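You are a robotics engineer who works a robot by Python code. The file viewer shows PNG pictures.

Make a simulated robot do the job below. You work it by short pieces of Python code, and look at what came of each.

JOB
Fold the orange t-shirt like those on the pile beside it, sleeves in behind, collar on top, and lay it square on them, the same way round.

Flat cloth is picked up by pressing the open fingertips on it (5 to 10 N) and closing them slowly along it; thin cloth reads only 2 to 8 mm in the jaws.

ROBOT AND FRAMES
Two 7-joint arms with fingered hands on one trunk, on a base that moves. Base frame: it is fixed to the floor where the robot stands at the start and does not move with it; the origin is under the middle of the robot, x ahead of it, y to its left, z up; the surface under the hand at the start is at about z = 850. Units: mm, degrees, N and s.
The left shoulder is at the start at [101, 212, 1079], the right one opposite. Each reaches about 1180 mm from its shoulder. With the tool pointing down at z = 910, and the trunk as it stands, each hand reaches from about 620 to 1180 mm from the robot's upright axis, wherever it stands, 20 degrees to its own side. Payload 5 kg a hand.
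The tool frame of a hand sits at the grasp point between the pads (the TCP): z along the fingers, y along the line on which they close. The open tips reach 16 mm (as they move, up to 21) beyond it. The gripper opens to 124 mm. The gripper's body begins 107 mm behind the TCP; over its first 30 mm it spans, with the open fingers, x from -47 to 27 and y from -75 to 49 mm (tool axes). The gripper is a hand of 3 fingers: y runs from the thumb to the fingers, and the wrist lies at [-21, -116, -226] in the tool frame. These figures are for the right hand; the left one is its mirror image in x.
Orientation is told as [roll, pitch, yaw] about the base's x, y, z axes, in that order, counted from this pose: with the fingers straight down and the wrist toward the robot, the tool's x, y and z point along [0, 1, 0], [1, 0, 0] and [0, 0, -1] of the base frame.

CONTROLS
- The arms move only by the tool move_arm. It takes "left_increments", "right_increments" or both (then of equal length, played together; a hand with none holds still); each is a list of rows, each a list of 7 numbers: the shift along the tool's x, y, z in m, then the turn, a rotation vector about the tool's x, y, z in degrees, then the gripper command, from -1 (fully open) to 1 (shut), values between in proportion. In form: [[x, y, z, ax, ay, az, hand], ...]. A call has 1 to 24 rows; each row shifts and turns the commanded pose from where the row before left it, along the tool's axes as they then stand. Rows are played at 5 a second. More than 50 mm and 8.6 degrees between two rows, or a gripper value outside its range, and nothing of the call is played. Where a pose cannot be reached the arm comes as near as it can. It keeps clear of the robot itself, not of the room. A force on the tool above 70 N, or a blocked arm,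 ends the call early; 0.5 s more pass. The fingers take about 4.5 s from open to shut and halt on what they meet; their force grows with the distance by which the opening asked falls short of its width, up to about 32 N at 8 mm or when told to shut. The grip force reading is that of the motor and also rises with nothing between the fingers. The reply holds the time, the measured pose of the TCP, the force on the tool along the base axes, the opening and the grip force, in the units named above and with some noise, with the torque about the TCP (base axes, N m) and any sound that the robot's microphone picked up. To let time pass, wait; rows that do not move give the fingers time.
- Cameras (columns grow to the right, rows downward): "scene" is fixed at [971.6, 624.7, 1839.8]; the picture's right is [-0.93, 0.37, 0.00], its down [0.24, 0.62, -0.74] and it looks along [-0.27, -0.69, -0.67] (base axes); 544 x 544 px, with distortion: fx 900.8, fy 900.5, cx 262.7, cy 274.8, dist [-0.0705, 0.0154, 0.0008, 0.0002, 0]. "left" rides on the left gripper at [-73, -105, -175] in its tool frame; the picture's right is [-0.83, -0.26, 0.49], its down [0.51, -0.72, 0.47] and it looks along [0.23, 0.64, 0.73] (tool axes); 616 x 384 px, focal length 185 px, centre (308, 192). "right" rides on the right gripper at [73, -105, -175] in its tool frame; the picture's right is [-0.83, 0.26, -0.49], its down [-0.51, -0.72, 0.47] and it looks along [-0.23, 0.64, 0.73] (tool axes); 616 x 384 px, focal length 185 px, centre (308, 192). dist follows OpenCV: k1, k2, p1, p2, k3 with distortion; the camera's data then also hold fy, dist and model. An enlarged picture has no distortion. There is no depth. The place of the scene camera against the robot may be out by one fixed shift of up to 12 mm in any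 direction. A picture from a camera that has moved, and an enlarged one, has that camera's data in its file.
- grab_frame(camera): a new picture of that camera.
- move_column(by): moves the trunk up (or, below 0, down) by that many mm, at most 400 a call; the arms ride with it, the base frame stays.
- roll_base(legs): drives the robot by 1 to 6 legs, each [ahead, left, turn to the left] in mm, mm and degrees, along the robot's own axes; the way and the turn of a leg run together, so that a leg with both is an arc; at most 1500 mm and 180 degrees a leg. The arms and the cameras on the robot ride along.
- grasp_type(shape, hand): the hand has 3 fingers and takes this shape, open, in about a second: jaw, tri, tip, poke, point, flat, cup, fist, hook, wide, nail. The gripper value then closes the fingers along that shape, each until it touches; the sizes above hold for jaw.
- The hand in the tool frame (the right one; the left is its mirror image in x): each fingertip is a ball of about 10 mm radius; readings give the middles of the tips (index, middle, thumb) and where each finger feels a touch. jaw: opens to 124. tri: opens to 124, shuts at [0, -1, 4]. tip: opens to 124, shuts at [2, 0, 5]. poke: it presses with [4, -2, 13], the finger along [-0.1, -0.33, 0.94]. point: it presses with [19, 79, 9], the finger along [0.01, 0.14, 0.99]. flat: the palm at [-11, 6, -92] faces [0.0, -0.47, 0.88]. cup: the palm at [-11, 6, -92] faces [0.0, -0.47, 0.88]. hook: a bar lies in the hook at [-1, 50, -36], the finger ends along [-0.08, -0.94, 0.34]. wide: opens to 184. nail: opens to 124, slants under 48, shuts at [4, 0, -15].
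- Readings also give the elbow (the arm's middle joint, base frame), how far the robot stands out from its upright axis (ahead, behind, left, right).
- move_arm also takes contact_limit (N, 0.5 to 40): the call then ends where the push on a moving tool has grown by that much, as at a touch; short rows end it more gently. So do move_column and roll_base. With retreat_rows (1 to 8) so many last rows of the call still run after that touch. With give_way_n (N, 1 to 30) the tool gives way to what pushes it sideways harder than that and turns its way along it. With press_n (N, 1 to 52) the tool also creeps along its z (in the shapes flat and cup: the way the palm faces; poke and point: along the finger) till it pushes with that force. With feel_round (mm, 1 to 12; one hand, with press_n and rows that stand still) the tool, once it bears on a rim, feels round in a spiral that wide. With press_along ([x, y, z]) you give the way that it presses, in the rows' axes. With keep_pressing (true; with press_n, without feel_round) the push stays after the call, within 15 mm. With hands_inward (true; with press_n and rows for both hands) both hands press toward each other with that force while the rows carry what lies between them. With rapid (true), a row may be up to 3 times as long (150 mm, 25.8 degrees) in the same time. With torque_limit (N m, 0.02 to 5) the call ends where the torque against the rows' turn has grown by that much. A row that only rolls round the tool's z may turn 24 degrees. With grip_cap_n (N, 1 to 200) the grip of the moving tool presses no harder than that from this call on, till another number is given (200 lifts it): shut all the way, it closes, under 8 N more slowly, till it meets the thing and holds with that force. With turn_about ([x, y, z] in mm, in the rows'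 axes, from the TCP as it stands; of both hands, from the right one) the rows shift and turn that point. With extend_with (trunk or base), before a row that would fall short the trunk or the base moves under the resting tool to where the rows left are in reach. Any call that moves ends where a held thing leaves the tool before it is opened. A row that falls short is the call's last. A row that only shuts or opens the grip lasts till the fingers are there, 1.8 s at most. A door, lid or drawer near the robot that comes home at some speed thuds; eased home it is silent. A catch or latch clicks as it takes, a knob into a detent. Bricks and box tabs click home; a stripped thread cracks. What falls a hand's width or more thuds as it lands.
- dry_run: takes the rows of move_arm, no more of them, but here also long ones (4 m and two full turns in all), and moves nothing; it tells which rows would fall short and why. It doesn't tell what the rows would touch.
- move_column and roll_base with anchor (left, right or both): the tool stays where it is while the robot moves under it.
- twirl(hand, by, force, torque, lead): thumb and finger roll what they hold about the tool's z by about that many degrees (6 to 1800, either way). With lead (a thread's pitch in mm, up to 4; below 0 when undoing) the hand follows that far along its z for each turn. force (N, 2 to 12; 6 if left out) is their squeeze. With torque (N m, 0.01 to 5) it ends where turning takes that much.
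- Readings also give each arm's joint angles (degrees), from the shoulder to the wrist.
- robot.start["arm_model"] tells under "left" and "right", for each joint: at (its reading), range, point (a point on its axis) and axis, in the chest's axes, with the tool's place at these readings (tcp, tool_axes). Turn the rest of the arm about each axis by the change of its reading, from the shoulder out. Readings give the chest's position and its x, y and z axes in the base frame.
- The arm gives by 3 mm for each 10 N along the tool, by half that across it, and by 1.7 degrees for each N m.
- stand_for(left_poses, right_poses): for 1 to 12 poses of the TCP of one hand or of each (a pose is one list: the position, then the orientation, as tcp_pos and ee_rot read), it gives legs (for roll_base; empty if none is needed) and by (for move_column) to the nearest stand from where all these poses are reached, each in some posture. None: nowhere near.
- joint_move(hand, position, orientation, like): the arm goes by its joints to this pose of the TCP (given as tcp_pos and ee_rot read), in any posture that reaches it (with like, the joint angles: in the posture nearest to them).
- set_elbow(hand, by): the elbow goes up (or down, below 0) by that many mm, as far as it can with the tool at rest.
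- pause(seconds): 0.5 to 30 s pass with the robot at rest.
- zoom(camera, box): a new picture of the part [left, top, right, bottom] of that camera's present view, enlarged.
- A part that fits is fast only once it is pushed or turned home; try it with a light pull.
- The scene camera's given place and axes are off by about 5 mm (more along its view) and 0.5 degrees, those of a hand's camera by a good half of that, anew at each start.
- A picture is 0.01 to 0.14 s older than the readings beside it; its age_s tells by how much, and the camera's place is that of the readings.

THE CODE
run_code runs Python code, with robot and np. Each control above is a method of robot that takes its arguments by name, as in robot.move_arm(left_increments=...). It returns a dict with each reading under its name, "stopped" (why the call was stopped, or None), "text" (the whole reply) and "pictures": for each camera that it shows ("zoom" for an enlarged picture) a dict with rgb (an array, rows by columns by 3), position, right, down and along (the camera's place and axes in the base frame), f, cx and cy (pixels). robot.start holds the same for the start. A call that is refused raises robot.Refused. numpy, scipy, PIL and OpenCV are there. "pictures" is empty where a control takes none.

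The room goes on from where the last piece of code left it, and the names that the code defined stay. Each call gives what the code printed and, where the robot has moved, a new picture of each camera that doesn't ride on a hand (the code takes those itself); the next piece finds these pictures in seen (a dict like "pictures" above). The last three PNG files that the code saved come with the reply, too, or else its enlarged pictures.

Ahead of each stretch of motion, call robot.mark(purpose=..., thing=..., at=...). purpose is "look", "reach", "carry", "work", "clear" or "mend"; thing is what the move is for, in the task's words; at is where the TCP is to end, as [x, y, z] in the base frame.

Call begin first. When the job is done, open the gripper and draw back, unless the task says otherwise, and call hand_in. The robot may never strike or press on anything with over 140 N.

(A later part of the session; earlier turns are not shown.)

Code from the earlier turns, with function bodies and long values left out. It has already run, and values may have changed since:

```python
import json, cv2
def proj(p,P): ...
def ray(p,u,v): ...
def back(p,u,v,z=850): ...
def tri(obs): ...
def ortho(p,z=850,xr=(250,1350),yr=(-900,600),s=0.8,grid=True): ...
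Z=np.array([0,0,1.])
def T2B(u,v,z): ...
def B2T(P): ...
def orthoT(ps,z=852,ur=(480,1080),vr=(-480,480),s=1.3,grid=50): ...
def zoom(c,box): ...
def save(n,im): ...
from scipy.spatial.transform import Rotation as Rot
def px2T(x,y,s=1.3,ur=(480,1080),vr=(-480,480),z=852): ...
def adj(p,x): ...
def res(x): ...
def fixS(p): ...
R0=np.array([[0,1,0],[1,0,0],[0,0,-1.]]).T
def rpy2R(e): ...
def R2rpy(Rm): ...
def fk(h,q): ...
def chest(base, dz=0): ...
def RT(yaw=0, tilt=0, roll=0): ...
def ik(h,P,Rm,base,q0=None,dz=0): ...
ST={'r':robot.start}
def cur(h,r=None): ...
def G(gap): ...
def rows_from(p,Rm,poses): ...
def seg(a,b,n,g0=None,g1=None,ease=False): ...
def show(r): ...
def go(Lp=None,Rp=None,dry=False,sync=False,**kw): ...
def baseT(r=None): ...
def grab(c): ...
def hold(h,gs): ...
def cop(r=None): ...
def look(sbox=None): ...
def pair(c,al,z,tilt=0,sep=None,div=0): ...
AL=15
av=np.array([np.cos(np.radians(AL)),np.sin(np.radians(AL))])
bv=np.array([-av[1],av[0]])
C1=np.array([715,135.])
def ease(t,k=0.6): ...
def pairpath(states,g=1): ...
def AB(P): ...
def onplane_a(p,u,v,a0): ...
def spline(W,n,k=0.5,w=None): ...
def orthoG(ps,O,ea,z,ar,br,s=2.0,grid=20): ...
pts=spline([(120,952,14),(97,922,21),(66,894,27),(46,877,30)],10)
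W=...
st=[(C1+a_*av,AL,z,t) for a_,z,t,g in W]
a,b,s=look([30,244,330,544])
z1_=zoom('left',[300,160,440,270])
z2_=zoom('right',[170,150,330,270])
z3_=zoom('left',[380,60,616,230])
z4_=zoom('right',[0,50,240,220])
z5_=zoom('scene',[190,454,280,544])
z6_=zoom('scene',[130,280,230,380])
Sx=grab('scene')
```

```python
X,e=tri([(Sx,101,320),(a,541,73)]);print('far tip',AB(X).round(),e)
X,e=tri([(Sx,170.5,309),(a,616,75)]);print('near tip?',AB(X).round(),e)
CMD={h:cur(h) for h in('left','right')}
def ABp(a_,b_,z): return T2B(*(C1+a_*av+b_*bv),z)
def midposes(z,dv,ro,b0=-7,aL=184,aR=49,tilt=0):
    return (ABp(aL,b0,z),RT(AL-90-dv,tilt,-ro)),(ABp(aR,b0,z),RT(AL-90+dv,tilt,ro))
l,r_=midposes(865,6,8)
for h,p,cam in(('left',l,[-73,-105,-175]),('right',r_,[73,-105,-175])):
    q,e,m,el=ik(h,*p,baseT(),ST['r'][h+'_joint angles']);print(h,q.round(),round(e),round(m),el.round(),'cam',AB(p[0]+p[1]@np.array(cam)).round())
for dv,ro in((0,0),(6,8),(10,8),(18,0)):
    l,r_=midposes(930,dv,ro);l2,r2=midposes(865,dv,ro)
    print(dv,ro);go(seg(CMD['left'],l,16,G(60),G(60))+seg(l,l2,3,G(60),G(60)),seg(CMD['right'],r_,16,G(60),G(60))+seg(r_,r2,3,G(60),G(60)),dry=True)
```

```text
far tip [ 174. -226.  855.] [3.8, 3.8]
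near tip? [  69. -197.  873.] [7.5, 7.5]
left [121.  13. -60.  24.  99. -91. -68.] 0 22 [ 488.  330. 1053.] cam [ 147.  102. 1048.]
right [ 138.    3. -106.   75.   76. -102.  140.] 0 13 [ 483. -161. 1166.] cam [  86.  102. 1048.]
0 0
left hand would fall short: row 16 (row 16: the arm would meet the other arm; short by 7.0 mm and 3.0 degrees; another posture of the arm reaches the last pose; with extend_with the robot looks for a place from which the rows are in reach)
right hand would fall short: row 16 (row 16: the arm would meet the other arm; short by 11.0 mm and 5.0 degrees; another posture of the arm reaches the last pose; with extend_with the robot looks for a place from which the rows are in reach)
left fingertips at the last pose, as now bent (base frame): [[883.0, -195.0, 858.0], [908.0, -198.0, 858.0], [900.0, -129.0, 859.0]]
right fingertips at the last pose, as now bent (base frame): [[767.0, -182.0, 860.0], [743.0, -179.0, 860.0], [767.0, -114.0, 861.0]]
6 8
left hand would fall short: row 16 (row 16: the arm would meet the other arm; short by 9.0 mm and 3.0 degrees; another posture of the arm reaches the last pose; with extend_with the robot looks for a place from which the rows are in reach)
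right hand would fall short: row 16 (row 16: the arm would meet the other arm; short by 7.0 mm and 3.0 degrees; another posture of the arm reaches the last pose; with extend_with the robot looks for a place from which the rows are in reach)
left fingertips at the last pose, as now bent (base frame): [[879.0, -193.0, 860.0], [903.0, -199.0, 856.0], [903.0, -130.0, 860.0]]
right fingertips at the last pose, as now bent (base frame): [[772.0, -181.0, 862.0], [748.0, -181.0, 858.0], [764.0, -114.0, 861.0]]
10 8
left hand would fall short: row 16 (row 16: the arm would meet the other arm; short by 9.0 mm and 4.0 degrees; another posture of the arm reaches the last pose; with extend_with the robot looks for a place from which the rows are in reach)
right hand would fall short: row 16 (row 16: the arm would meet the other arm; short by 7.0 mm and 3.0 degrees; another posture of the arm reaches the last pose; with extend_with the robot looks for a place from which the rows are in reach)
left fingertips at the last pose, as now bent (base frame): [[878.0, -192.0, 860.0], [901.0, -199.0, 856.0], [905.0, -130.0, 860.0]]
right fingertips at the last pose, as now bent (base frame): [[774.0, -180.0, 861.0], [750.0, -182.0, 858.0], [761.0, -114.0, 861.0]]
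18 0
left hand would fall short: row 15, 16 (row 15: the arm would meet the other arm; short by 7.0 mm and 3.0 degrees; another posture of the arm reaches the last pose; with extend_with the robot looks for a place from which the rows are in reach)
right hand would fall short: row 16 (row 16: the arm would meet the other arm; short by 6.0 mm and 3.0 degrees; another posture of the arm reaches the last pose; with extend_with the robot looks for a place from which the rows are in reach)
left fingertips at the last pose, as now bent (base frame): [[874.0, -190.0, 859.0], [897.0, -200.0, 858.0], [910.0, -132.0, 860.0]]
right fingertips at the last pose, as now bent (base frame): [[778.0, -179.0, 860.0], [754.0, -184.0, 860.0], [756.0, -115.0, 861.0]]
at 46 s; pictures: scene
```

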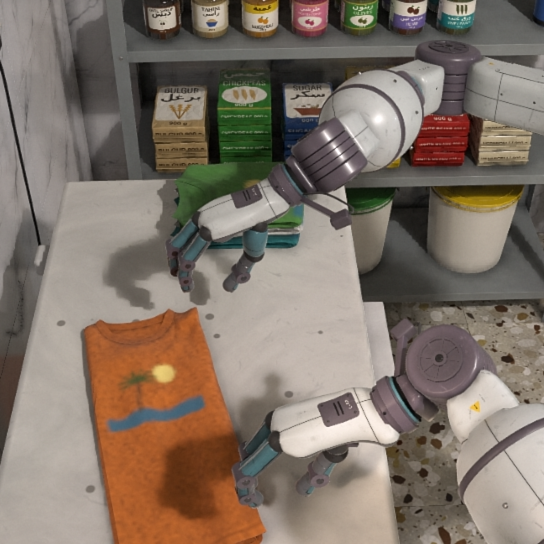

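```python
def armpts(h,q,base,dz=0):
    c,A=chest(base,dz);x,Rq,pts=fk(h,q);return np.array([B2T(c+A@p) for p in (pts[1],pts[3],pts[5],x)])
def segd(p0,p1,q0,q1):
    t=np.linspace(0,1,15)[:,None];A=p0+(p1-p0)*t;B=q0+(q1-q0)*t
    return np.linalg.norm(A[:,None]-B[None],axis=2).min()
def evalpair(l,r_,base,dz=0):
    ql,el,ml,_=ik('left',*l,base,dz=dz);qr,er,mr,_=ik('right',*r_,base,dz=dz)
    A=armpts('left',ql,base,dz);B=armpts('right',qr,base,dz)
    return f'L{"x%d"%el if el>2 else "%d"%ml} R{"x%d"%er if er>2 else "%d"%mr} d{segd(A[1],A[2],B[1],B[2]):.0f} relv{B[1][1]:.0f}'
def pilepair(u,z,tilt,dv=6,ro=8,al=3):
    c=np.array([u,-305+(u-625)*0.05]);b=np.array([-np.sin(np.radians(al)),np.cos(np.radians(al))])
    return (T2B(*(c+67.5*b),z),RT(al-dv,tilt,-ro)),(T2B(*(c-67.5*b),z),RT(al+dv,tilt,ro))
for base in (baseT(),(0,100,-10),(0,200,-20),(0,250,-30),(-30,200,-20),(30,150,-20),(0,150,-20),(0,300,-20)):
    print(np.round(base),'| pinch',evalpair(*midposes(865,6,8),base),'| up',evalpair(*midposes(1140,6,8),base),'| far',evalpair(*pilepair(860,1140,0),base),'| end',evalpair(*pilepair(640,935,35),base))
```

```text
[-88.  46.  -0.] | pinch L21 R13 d89 relv-161 | up Lx27 R4 d94 relv-136 | far L13 R30 d264 relv-471 | end L18 R22 d286 relv-646
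[  0 100 -10] | pinch L34 R13 d190 relv-174 | up L18 R5 d196 relv-159 | far L26 R30 d264 relv-481 | end L6 R20 d286 relv-603
[  0 200 -20] | pinch L37 R15 d216 relv-156 | up L21 R7 d220 relv-131 | far L25 R30 d257 relv-353 | end L6 R34 d286 relv-482
[  0 250 -30] | pinch L39 R15 d227 relv-133 | up L21 R9 d231 relv-100 | far L22 Rx12 d226 relv-212 | end L5 R45 d282 relv-403
[-30 200 -20] | pinch L36 R15 d205 relv-145 | up L20 R8 d208 relv-115 | far L26 R28 d250 relv-308 | end L7 R38 d286 relv-478
[ 30 150 -20] | pinch L38 R14 d217 relv-169 | up L20 R6 d224 relv-151 | far L22 R31 d264 relv-436 | end L4 R25 d286 relv-547
[  0 150 -20] | pinch L36 R14 d207 relv-161 | up L19 R6 d213 relv-137 | far L24 R31 d263 relv-408 | end L5 R29 d286 relv-542
[  0 300 -20] | pinch L39 R16 d229 relv-140 | up L23 R8 d229 relv-113 | far L12 Rx6 d217 relv-190 | end L7 R47 d276 relv-361
at 46 s; pictures: none, as the robot has not moved
```

```python
for base in ((-10,200,-20),(-40,160,-18),(-40,120,-20)):
    print(base,evalpair(*midposes(865,6,8),base),evalpair(*midposes(1140,6,8),base))
    for u,z,t in((860,1140,0),(740,1030,15),(640,935,25),(640,935,35)):
        l,r_=pilepair(u,z,t)
        o=[]
        for h,p in(('left',l),('right',r_)):
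            q,e,m,el=ik(h,*p,base);o+=[q.round().astype(int),el.round().astype(int)]
        print('  ',u,z,t,*o)
```

```text
(-10, 200, -20) L37 R15 d212 relv-152 L20 R7 d216 relv-126
   860 1140 0 [141   6 -77  58  63 -89  68] [ 597  221 1207] [135  24 -57  39  82 -84 -11] [ 371 -340 1164]
   740 1030 15 [137  12 -86  92  48 -93  95] [ 619  267 1164] [111  51 -49  87  84 -66   2] [ 191 -474 1013]
   640 935 25 [ 134    8  -97  106   36 -102  113] [ 614  231 1140] [ 81  64 -31 106  84 -49   0] [  40 -491  938]
   640 935 35 [ 129    7  -96  108   21 -108  110] [ 615  222 1095] [ 70  63 -22 108  84 -39  -5] [  15 -481  906]
(-40, 160, -18) L34 R14 d192 relv-148 L18 R7 d195 relv-119
   860 1140 0 [140   7 -75  56  62 -88  64] [ 568  207 1201] [135  22 -57  39  80 -84  -9] [ 367 -357 1165]
   740 1030 15 [135  15 -84  93  46 -92  92] [ 591  268 1151] [111  50 -50  88  81 -65   6] [ 193 -502 1014]
   640 935 25 [ 132   12  -94  108   33 -100  109] [ 591  242 1119] [ 84  64 -35 108  79 -47   7] [  43 -530  945]
   640 935 35 [  94    4  -63  110  -16 -107   68] [512 202 832] [ 75  65 -30 110  78 -35   4] [  13 -527  927]
(-40, 120, -20) L33 R11 d185 relv-149 L17 R6 d191 relv-117
   860 1140 0 [140  15 -76  65  63 -90  66] [ 586  213 1197] [135  20 -58  42  81 -83  -5] [ 363 -393 1162]
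   740 1030 15 [135  22 -84 100  47 -93  92] [ 601  267 1150] [112  46 -52  90  78 -65  11] [ 200 -536 1014]
   640 935 25 [ 132   19  -95  115   33 -101  110] [ 602  237 1124] [ 90  61 -42 111  73 -47  14] [  52 -569  946]
   640 935 35 [ 123   18  -91  117   15 -109  103] [ 603  230 1052] [ 82  62 -38 113  70 -35  13] [  21 -567  928]
at 46 s; pictures: none, as the robot has not moved
```

```python
BT=(-20,180,-20)
def Rz(a): return Rot.from_euler('z',a,degrees=True).as_matrix()
def rebase(pose,b_from,b_to):
    Rr=Rz(b_to[2]-b_from[2]);return (T2B(b_to[0],b_to[1],0)+Rr@(pose[0]-T2B(b_from[0],b_from[1],0)),Rr@pose[1])
l,r_=midposes(945,6,8)
l0,r0=rebase(l,BT,baseT()),rebase(r_,BT,baseT());print(B2T(l0[0]),B2T(r0[0]))
def arc(ps,h): 
    n=len(ps);return [(p+Z*h*np.sin(np.pi*(i+1)/n),Rm,g) for i,(p,Rm,g) in enumerate(ps)]
Lp=arc(seg(CMD['left'],l0,14,G(60),G(60),True),15);Rp=arc(seg(CMD['right'],r0,14,G(60),G(60),True),20)
_=go(Lp,Rp,dry=True)
```

```text
[775.35600851 346.97286088 945.        ] [664.09897305 270.50801889 945.        ]
every row is in reach
left fingertips at the last pose, as now bent (base frame): [[843.0, 5.0, 941.0], [868.0, 8.0, 937.0], [844.0, 73.0, 941.0]]
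right fingertips at the last pose, as now bent (base frame): [[736.0, -20.0, 941.0], [714.0, -27.0, 938.0], [706.0, 41.0, 941.0]]
at 46 s; pictures: scene
```

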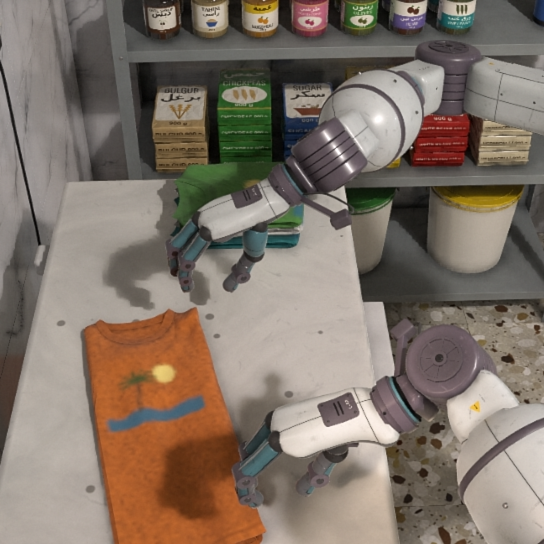

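```python
robot.mark(purpose='reach',thing='orange t-shirt, both edges at half length',at=[float(x) for x in r_[0]])
r=go(Lp,Rp)
hemL,hemR=grab('left'),grab('right')
b0=baseT();d=np.array(BT[:2])-np.array(b0[:2]);dth=BT[2]-b0[2]
print('wanted',d,dth)
# first leg showed: asked (-76,62), got start-axes shift (-66,74) with a turn of -21.4 -> the leg is an arc
ang=np.radians(-(b0[2]+dth/2));leg=np.array([[np.cos(ang),-np.sin(ang)],[np.sin(ang),np.cos(ang)]])@d
r=robot.roll_base(legs=[[float(leg[0]),float(leg[1]),float(dth)]]);ST['r']=r;show(r);print(baseT())
CMD={h:cur(h) for h in('left','right')};print(AB(CMD['left'][0]),AB(CMD['right'][0]))
a,b,s=look([30,244,330,544])
save('c',np.vstack([orthoG(a,C1,av,862,(0,240),(-260,260)),orthoG(b,C1,av,862,(0,240),(-260,260))]))
```

```text
t 49.1 stopped: None
  left uvz [775.9 346.2 945.1] rpy [ -8.1  -0.2 -61.7] F [0.3 0.4 0.3] gap 56.7 gf 0.1 q [122  50 -71  72 111 -79 -37] el [ 354.  598. 1064.]
  right uvz [664.2 270.5 945.3] rpy [  8.    0.  -49.5] F [ 0.5  0.2 -0.2] gap 57.4 gf 0.1 q [ 138   -3  -93   84   70 -108  133] el [ 480. -114. 1176.]
wanted [ 68.05424057 134.27658457] -19.5
t 51.4 stopped: None
  left uvz [894.4 172.8 944.1] rpy [ -8.1  -0.1 -81. ] F [-0.1 -0.   0.2] gap 57.0 gf 0.1 q [122  50 -71  72 111 -79 -36] el [ 580.  551. 1064.]
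  right uvz [763.5 138.1 945. ] rpy [  8.    0.1 -68.9] F [ 0.6 -0.1  0. ] gap 57.4 gf 0.0 q [ 138   -3  -93   84   70 -108  133] el [ 462. -162. 1176.]
(np.float64(-13.503421507542326), np.float64(174.5039472550396), np.float64(-20.1))
[183.08787338  -9.95909045 944.1       ] [ 47.6983198   -9.54825909 945.        ]
at 51 s; pictures: scene, a.png, b.png, c.png
```

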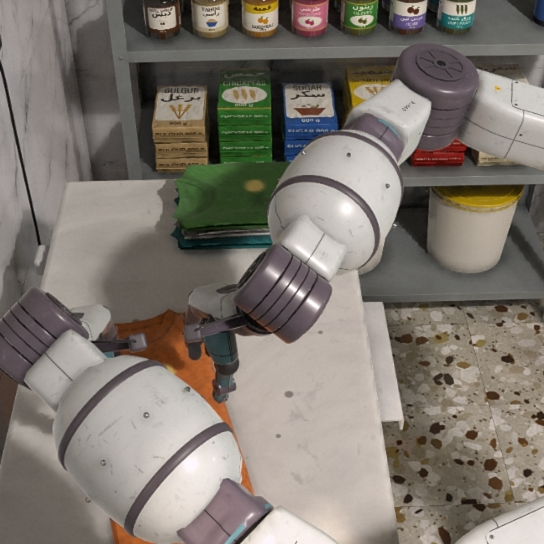

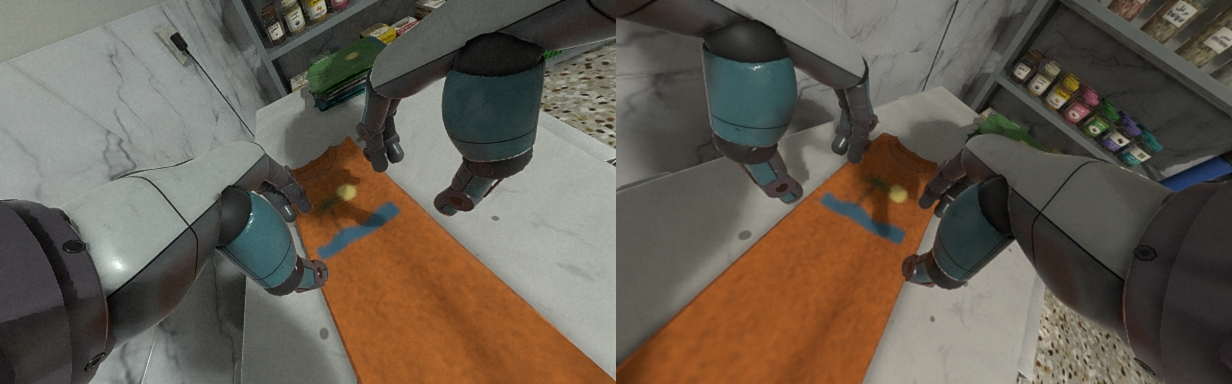

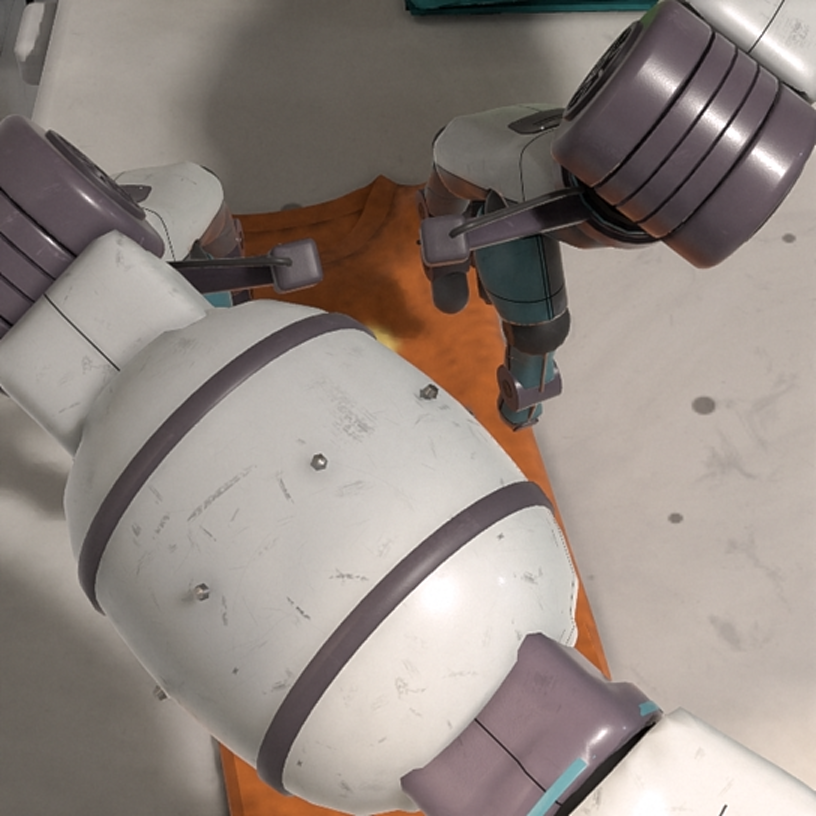

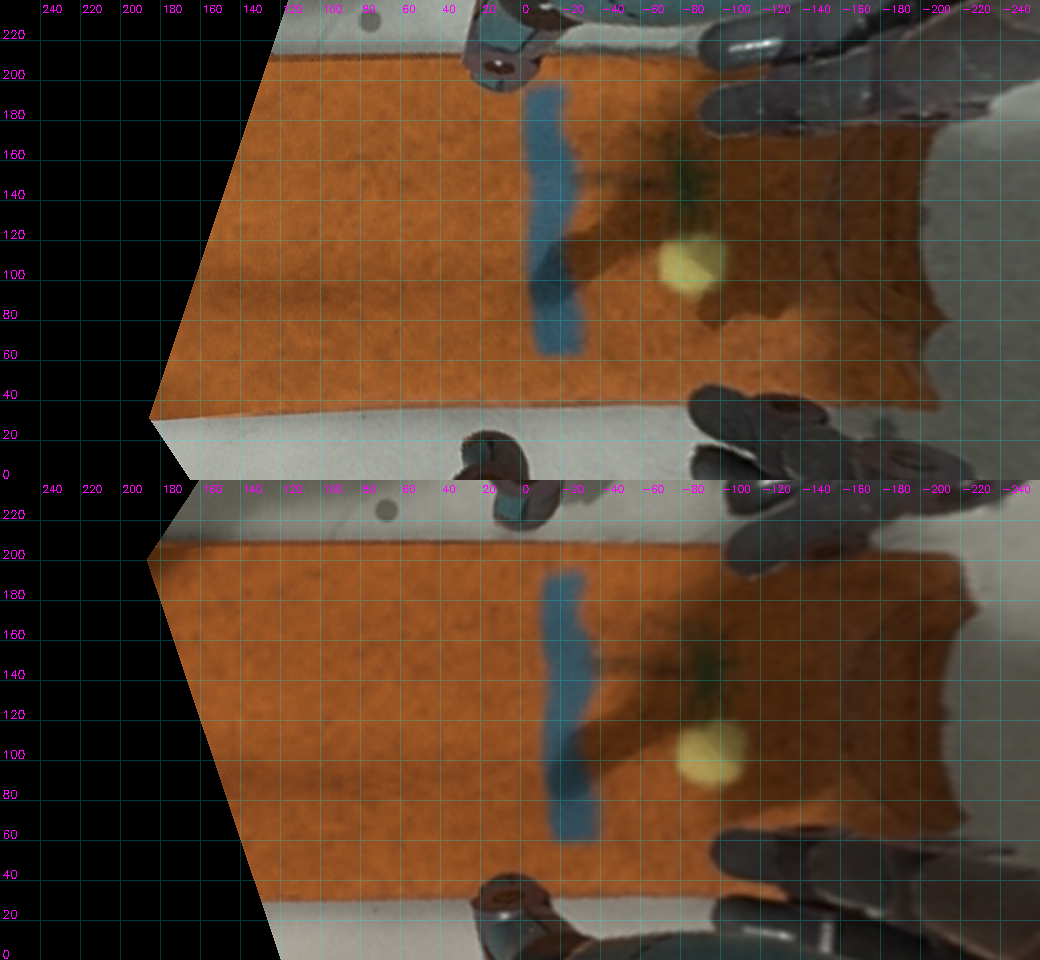

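```python
def tipsW(h,r=None):
    r=r or ST['r'];p,Rm=cur(h,r);return np.array([p+Rm@np.array(t) for t in r[h+'_fingertips']])
ims=[]
for c,box in(('left',[250,100,500,300]),('right',[130,100,380,300])):
    z_=zoom(c,box);im=z_['rgb'].copy()
    for h in('left','right'):
        for P in tipsW(h):
            uv=proj(z_,P);rad=10*z_['f']/((P-z_['position'])@z_['along'])
            cv2.circle(im,tuple(np.round(uv).astype(int)),int(rad),(255,255,0),1)
    ims.append(cv2.resize(im,None,fx=1.5,fy=1.5,interpolation=cv2.INTER_CUBIC))
save('a',np.hstack(ims))
save('b',np.vstack([orthoG(hemL,C1,av,856,(0,240),(-260,260)),orthoG(hemR,C1,av,856,(0,240),(-260,260))]))
```

```text
at 51 s; pictures: a.png, b.png
```

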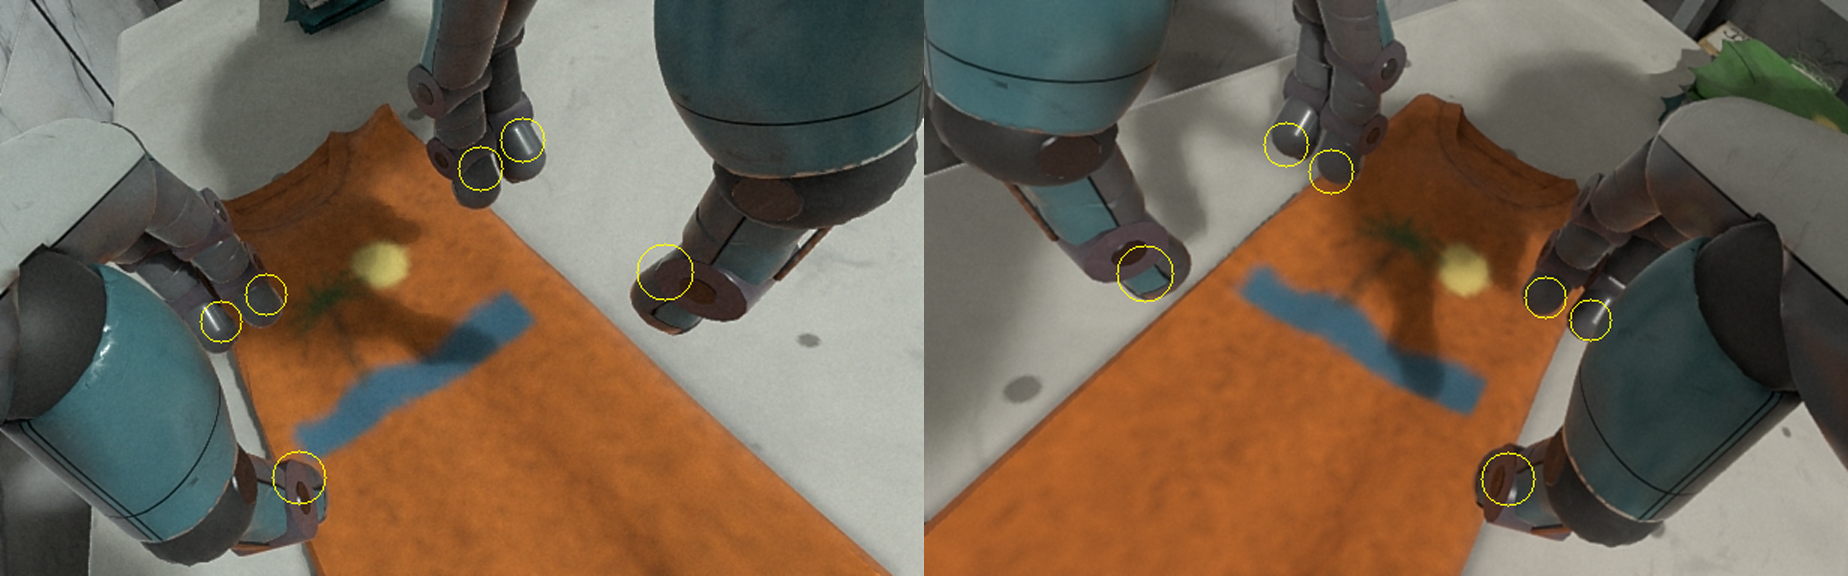

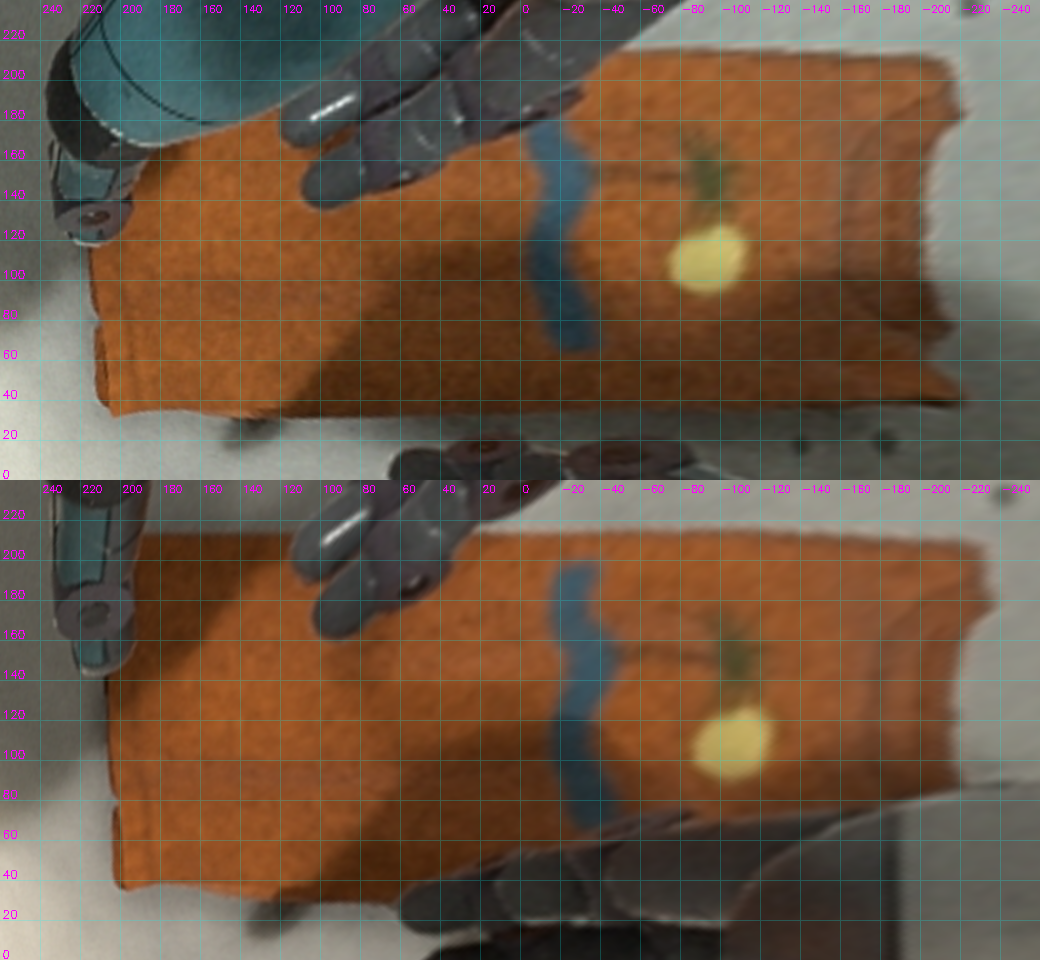

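```python
def mp(z): return (ABp(190,-7,z),RT(AL-90-6,0.9,-5)),(ABp(50,-8.5,z),RT(AL-90+6,-0.2,5))
l,r_=mp(880)
Lp=seg(CMD['left'],l,5,G(62),G(62),True);Rp=seg(CMD['right'],r_,5,G(62),G(62),True)
d=robot.dry_run(left_increments=rows_from(*CMD['left'],Lp),right_increments=rows_from(*CMD['right'],Rp));print(d['text'].split('\n')[0])
if d['text'].startswith('every row'):
    robot.mark(purpose='reach',thing='orange t-shirt, both edges at half length',at=[float(x) for x in mp(866)[1][0]])
    r=go(Lp,Rp)
    r=go(hold('left',[G(62)]*8),hold('right',[G(62)]*8),press_n=8,sync=True);cop()
    print(AB(CMD['left'][0]),AB(CMD['right'][0]))
    a=zoom('left',[250,100,500,300]);b=zoom('right',[130,100,380,300]);save('a',cv2.resize(np.hstack([a['rgb'],b['rgb']]),None,fx=1.3,fy=1.3))
```

```text
every row is in reach
t 52.9 stopped: None
  left uvz [900.4 177.7 880.3] rpy [ -5.1  -0.9 -81.1] F [ 0.1 -0.2  0.4] gap 60.2 gf 0.0 q [116  52 -70  75 108 -73 -40] el [ 572.  564. 1034.]
  right uvz [764.8 139.6 880.2] rpy [  4.9   0.2 -68.9] F [ 0.2 -0.  -0.1] gap 61.2 gf 0.0 q [ 134   -4  -96   82   69 -107  133] el [ 469. -153. 1141.]
t 54.7 stopped: None
  left uvz [897.9 176.6 865.3] rpy [ -4.8  -0.9 -81.1] F [ 1.1 -0.2  6.8] gap 61.2 gf 0.1 q [115  52 -70  75 108 -72 -40] el [ 570.  565. 1026.]
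  right uvz [765.9 140.  865.9] rpy [  5.   -0.2 -68.9] F [-0.2 -0.9  7.4] gap 61.6 gf 0.0 q [ 133   -4  -97   82   68 -106  133] el [ 471. -150. 1131.]
  left cop tool x,y 12.4 -20.7 F [ 0.5  0.5 -6.9]
  right cop tool x,y -15.0 25.9 F [ 0.2  0.8 -7.4]
[187.40282726  -7.16066715 865.3       ] [ 50.47992473  -8.33060806 865.9       ]
at 55 s; pictures: scene, a.png
```

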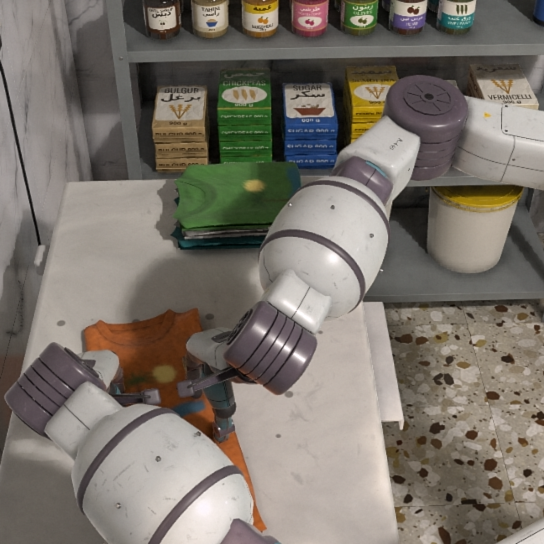

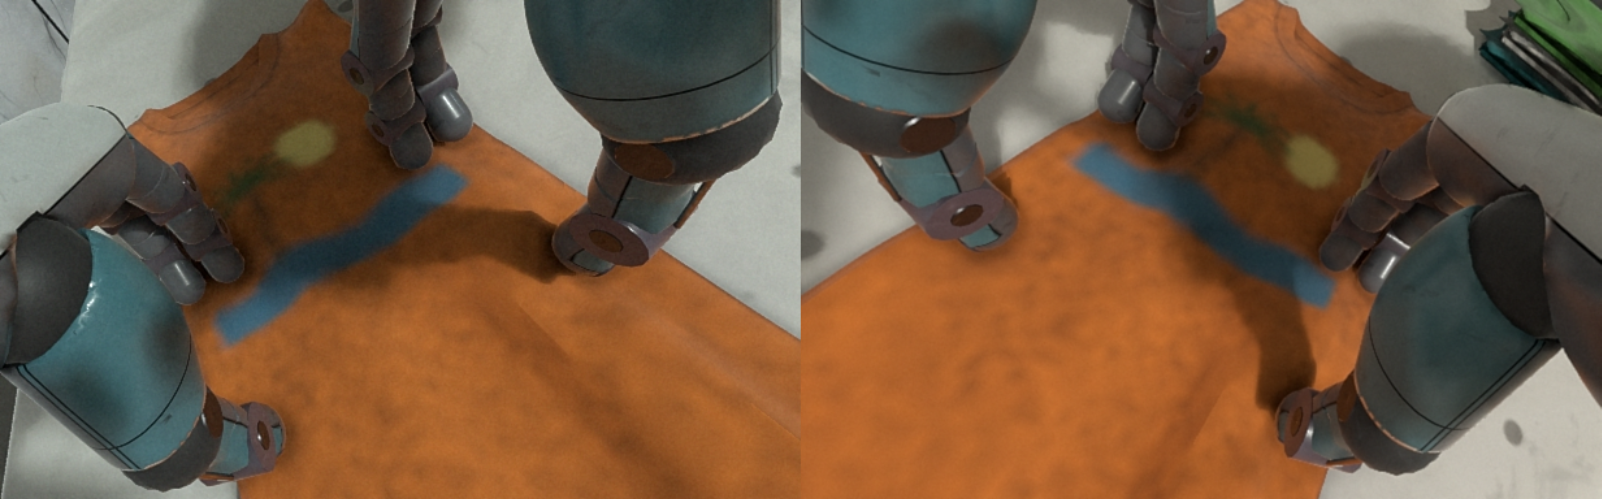

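```python
robot.mark(purpose='work',thing='orange t-shirt: pinch up the half-length fold',at=[float(x) for x in CMD['right'][0]])
tl=(CMD['left'][0],RT(AL-90-6,0.6,-4.8));tr=(CMD['right'][0],RT(AL-90+6,0.6,5))
gs=list(np.linspace(G(62),1,17)[1:])+[1,1]
r=go([(*tl,g) for g in gs],[(*tr,g) for g in gs],press_n=8,sync=True);cop()
print(r['left_fingertips'],r['right_fingertips'])
a=zoom('left',[250,100,500,300]);b=zoom('right',[130,100,380,300]);save('a',cv2.resize(np.hstack([a['rgb'],b['rgb']]),None,fx=1.3,fy=1.3))
a,b=grab('left'),grab('right');save('b',np.hstack([a['rgb'],b['rgb']]))
```

```text
t 65.4 stopped: None
  left uvz [896.9 175.5 863.6] rpy [ -4.9  -1.1 -81.1] F [-1.  -1.   8.1] gap 8.4 gf 32.1 q [114  52 -70  75 108 -72 -40] el [ 570.  565. 1023.]
  right uvz [765.4 140.2 864.4] rpy [  5.1  -0.4 -68.9] F [-0.3 -0.4  8.6] gap 7.3 gf 31.9 q [ 133   -4  -97   82   67 -107  133] el [ 471. -150. 1128.]
  left cop tool x,y 4.1 7.8 F [-1.8  1.  -8. ]
  right cop tool x,y -6.4 3.0 F [ 0.4  0.4 -8.6]
[[-6.3, 13.6, 3.9], [15.9, 12.3, 2.8], [-0.5, -8.6, 1.5]] [[10.3, 12.5, 4.0], [-14.5, 11.7, 3.1], [0.9, -10.3, 2.1]]
at 66 s; pictures: scene, a.png, b.png
```

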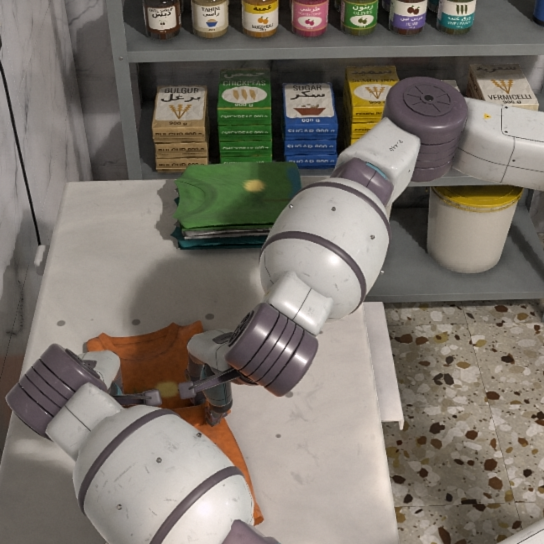

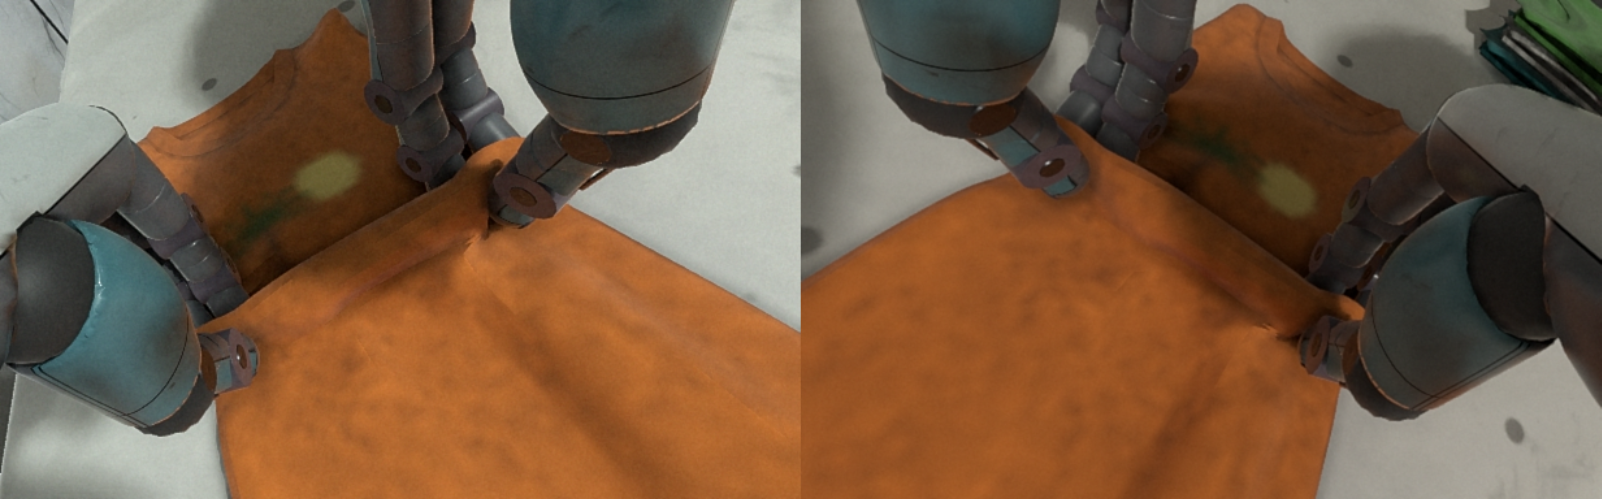

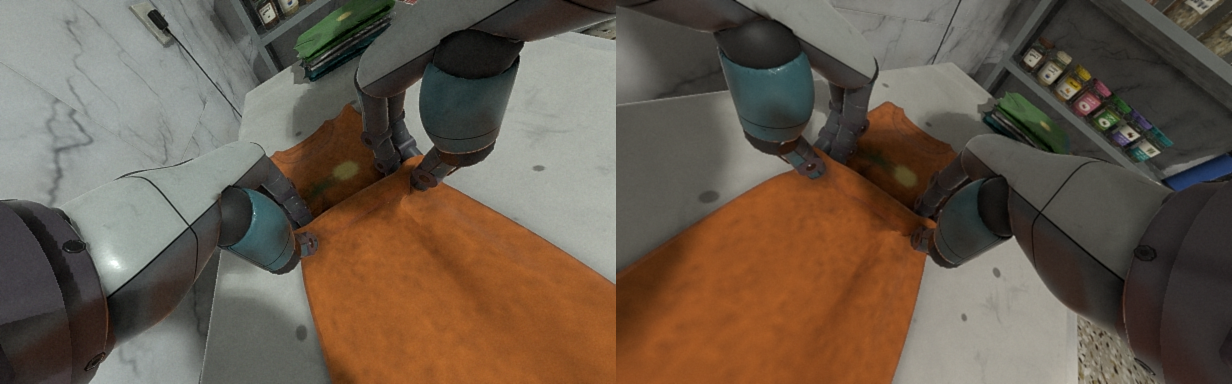

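```python
robot.mark(purpose='work',thing='orange t-shirt: lift so that it folds in half',at=[float(x) for x in CMD['right'][0]+Z*240])
tl=(CMD['left'][0]+Z*135,RT(AL-90-6,0,-5));tr=(CMD['right'][0]+Z*135,RT(AL-90+6,0,5))
r=go(seg(CMD['left'],tl,12,1,1,True),seg(CMD['right'],tr,12,1,1,True),sync=True)
a,b,s=look([60,244,330,514])
print(AB(CMD['left'][0]),AB(CMD['right'][0]))
```

```text
t 68.8 stopped: None
  left uvz [898.5 175.5 994.1] rpy [ -5.2   0.4 -80.6] F [-0.6 -0.1 -0.4] gap 8.0 gf 32.2 q [124  49 -68  72 108 -82 -35] el [ 583.  545. 1079.]
  right uvz [766.7 140.2 995.3] rpy [  5.2   0.2 -69.4] F [ 0.9  0.2 -0.5] gap 5.2 gf 32.8 q [ 144   -4  -93   79   76 -110  129] el [ 455. -145. 1216.]
[187.73534357  -8.33089487 994.1       ] [ 51.28608596  -8.3408097  995.3       ]
at 70 s; pictures: scene, a.png, b.png
```

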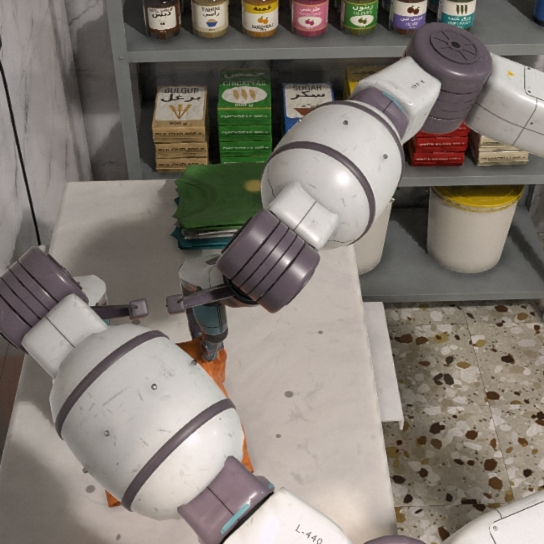

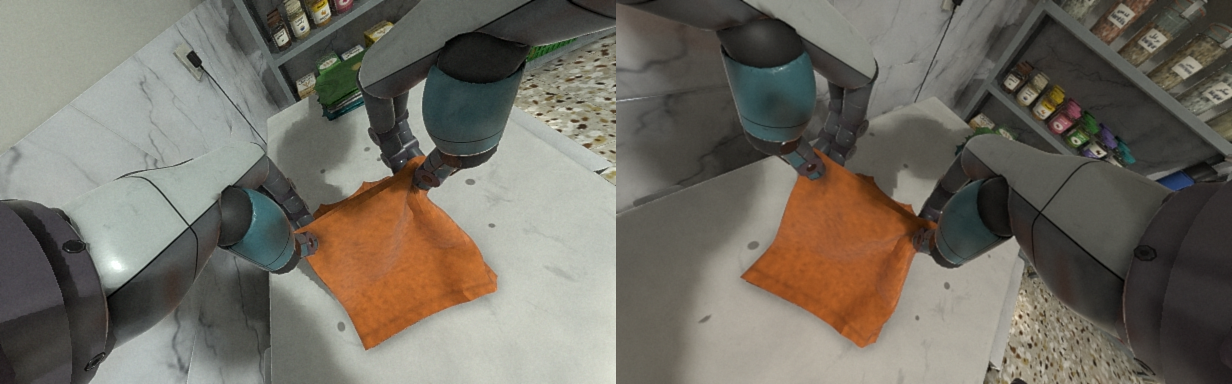

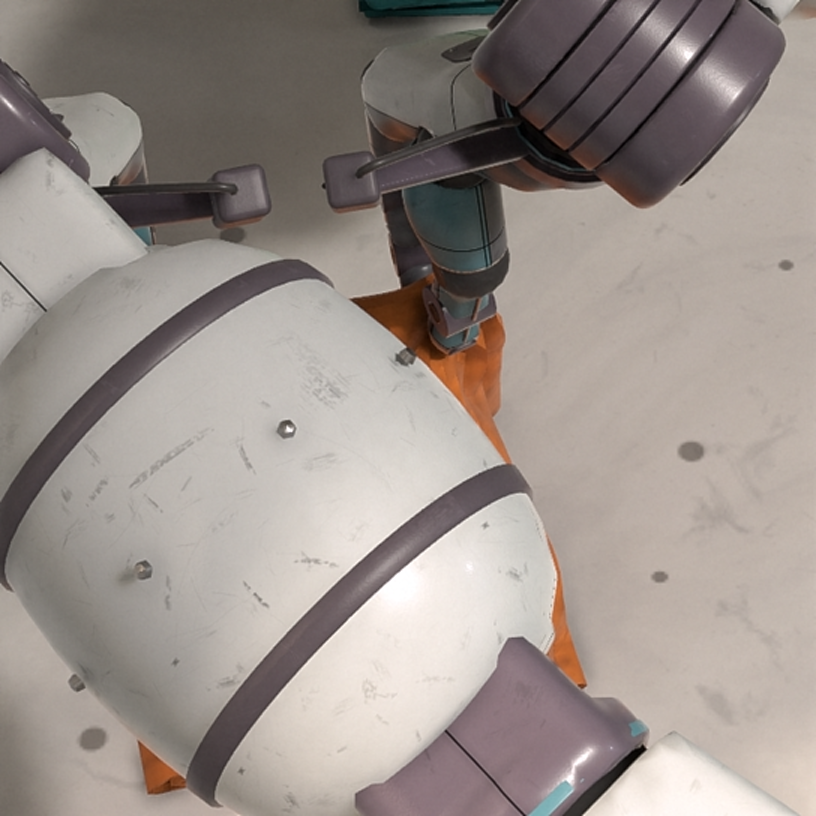

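```python
SEP2=136.5
def pair2(c,al,z,tilt=0,dv=6,ro=5,sep=None):
    sep=sep or SEP2
    b=np.array([-np.sin(np.radians(al)),np.cos(np.radians(al))]);c=np.asarray(c,float)
    Rp=RT(al,tilt)@R0.T
    loc=lambda s_: Rp@Rz(-s_*dv)@Rot.from_euler('x',-s_*ro,degrees=True).as_matrix()@R0
    return (T2B(*(c+b*sep/2),z),loc(1)),(T2B(*(c-b*sep/2),z),loc(-1))
def path2(states,g=1):
    Ls,Rs=[],[]
    for i,s_ in enumerate(states):
        l,r_=pair2(*s_);gg=g[i] if hasattr(g,'__len__') else g
        Ls.append((*l,gg));Rs.append((*r_,gg))
    return Ls,Rs
c0=(B2T(CMD['left'][0])[:2]+B2T(CMD['right'][0])[:2])/2;print(c0)
l,r_=pair2(c0,-75,994.7);print(B2T(l[0]),B2T(r_[0]),R2rpy(l[1]),R2rpy(CMD['left'][1]))
W=[(c0[0],c0[1],995,-75),(c0[0],c0[1]-4,1075,-69),(c0[0]+2,c0[1]-45,1140,-56),(c0[0]+12,-40,1165,-33),(858,-190,1165,-9),(868,-292,1160,3)]
pts=spline(W,40,0.7,3)
st=[((u,v),al,z) for u,v,z,al in pts]
Lp,Rp=path2(st)
_=go(Lp[:24],Rp[:24],dry=True)
for h,p in zip(('left','right'),pair2(*st[-1])):
    q,e,m,el=ik(h,*p,baseT());print(h,q.round(),round(e),round(m),el.round())
print(pts[[15,19,23]].round())
```

```text
[832.59596323 157.87983407]
[898.52040088 175.5442339  994.7       ] [766.67152559 140.21543424 994.7       ] [-5.00000000e+00  1.27222187e-14 -1.02400000e+02] [  -5.2    0.4 -102. ]
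every row is in reach
left fingertips at the last pose, as now bent (base frame): [[811.0, -357.0, 1161.0], [827.0, -344.0, 1160.0], [802.0, -335.0, 1162.0]]
right fingertips at the last pose, as now bent (base frame): [[723.0, -441.0, 1161.0], [709.0, -456.0, 1160.0], [702.0, -431.0, 1163.0]]
left [143.   7. -77.  56.  63. -91.  64.] 0 24 [ 591.  203. 1221.]
right [137.  21. -58.  39.  79. -84. -10.] 0 31 [ 378. -349. 1177.]
[[ 837.   71. 1153.  -48.]
 [ 842.   -9. 1164.  -37.]
 [ 848.  -86. 1165.  -26.]]
at 70 s; pictures: scene
```

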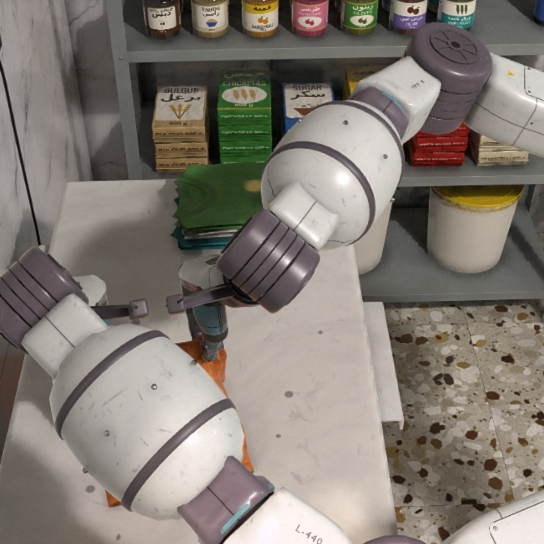

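```python
robot.mark(purpose='carry',thing='orange t-shirt, to the pile',at=[float(x) for x in pair2((868,-292),3,1160)[1][0]])
pts=spline(W[:4],22,0.7,3)
st=[((u,v),al,z) for u,v,z,al in pts]
r=go(*path2(st))
a,b,s=look([40,120,340,420])
```

```text
t 74.7 stopped: None
  left uvz [ 881.    16.7 1164.8] rpy [ -4.8  -0.1 -39.1] F [ 0.1  0.3 -0.2] gap 6.6 gf 32.4 q [142  37 -76  76  87 -80  23] el [ 601.  457. 1193.]
  right uvz [ 809.9  -97.2 1165. ] rpy [  4.8   0.4 -26.7] F [ 0.2  0.4 -0.1] gap 4.9 gf 32.3 q [148  22 -84  80  76 -88  66] el [ 355. -336. 1249.]
at 75 s; pictures: scene, a.png, b.png
```

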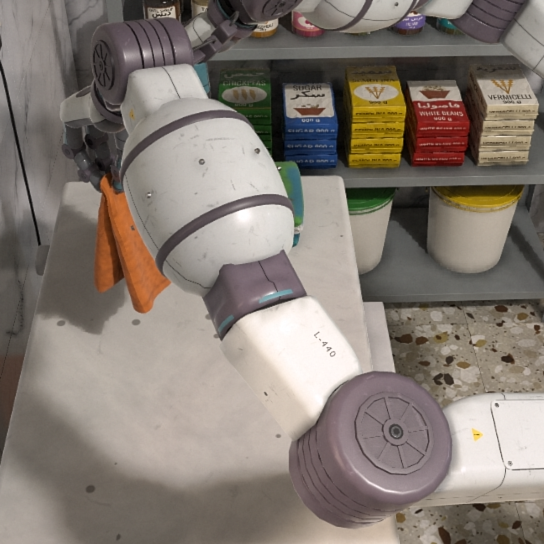

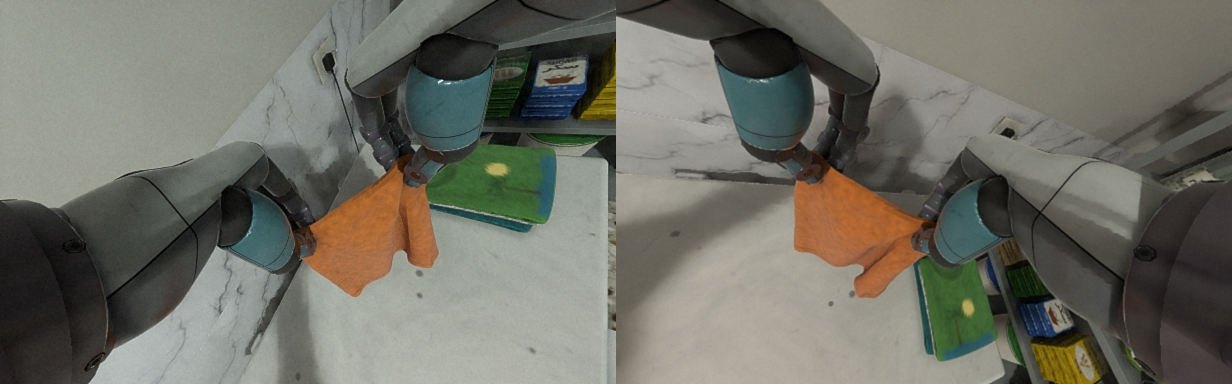

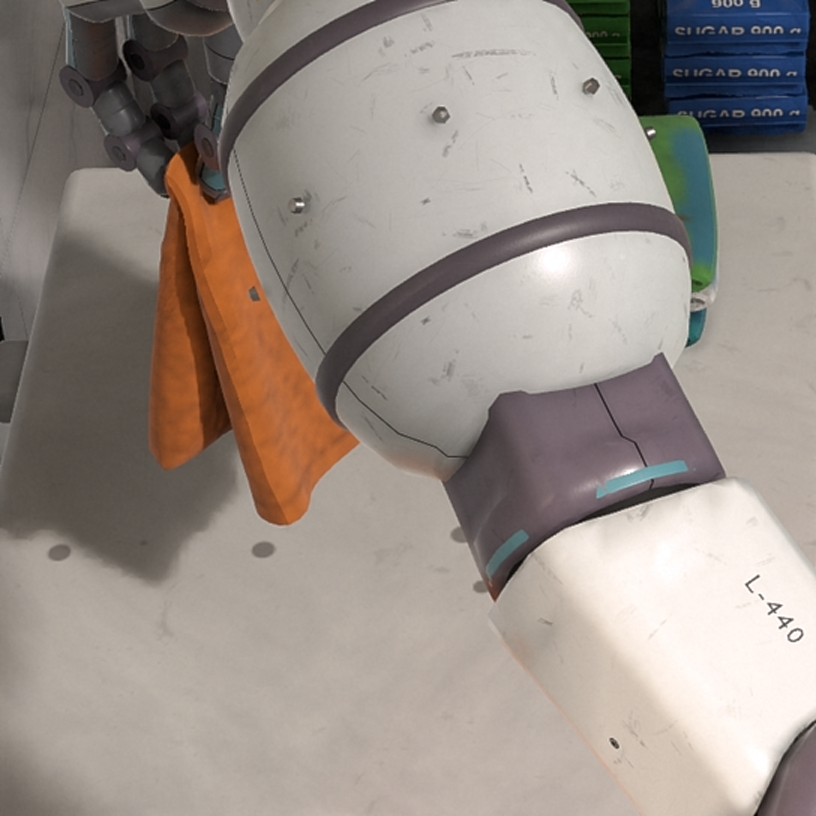

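```python
zl=zoom('left',[280,150,480,310]);zr=zoom('right',[140,150,340,310]);save('a',cv2.resize(np.hstack([zl['rgb'],zr['rgb']]),None,fx=1.3,fy=1.3,interpolation=cv2.INTER_CUBIC))
Sx=grab('scene')
def PF(P,c,al):
    t=B2T(P);e=np.array([np.cos(np.radians(al)),np.sin(np.radians(al))]);f=np.array([-e[1],e[0]]);return np.array([(t[:2]-c)@e,(t[:2]-c)@f,t[2]]).round()
cc=np.array(st[-1][0])
X,e=tri([(a,356,297),(b,180,247),(Sx,146,312)]);print('hem left corner',PF(X,cc,-33),e)
X,e=tri([(a,432,268),(b,256,297)]);print('hem right corner',PF(X,cc,-33),e)
```

```text
hem left corner [-45.  82. 967.] [4.5, 4.0, 0.8]
hem right corner [ -24. -108.  712.] [13.2, 13.2]
at 75 s; pictures: a.png
```

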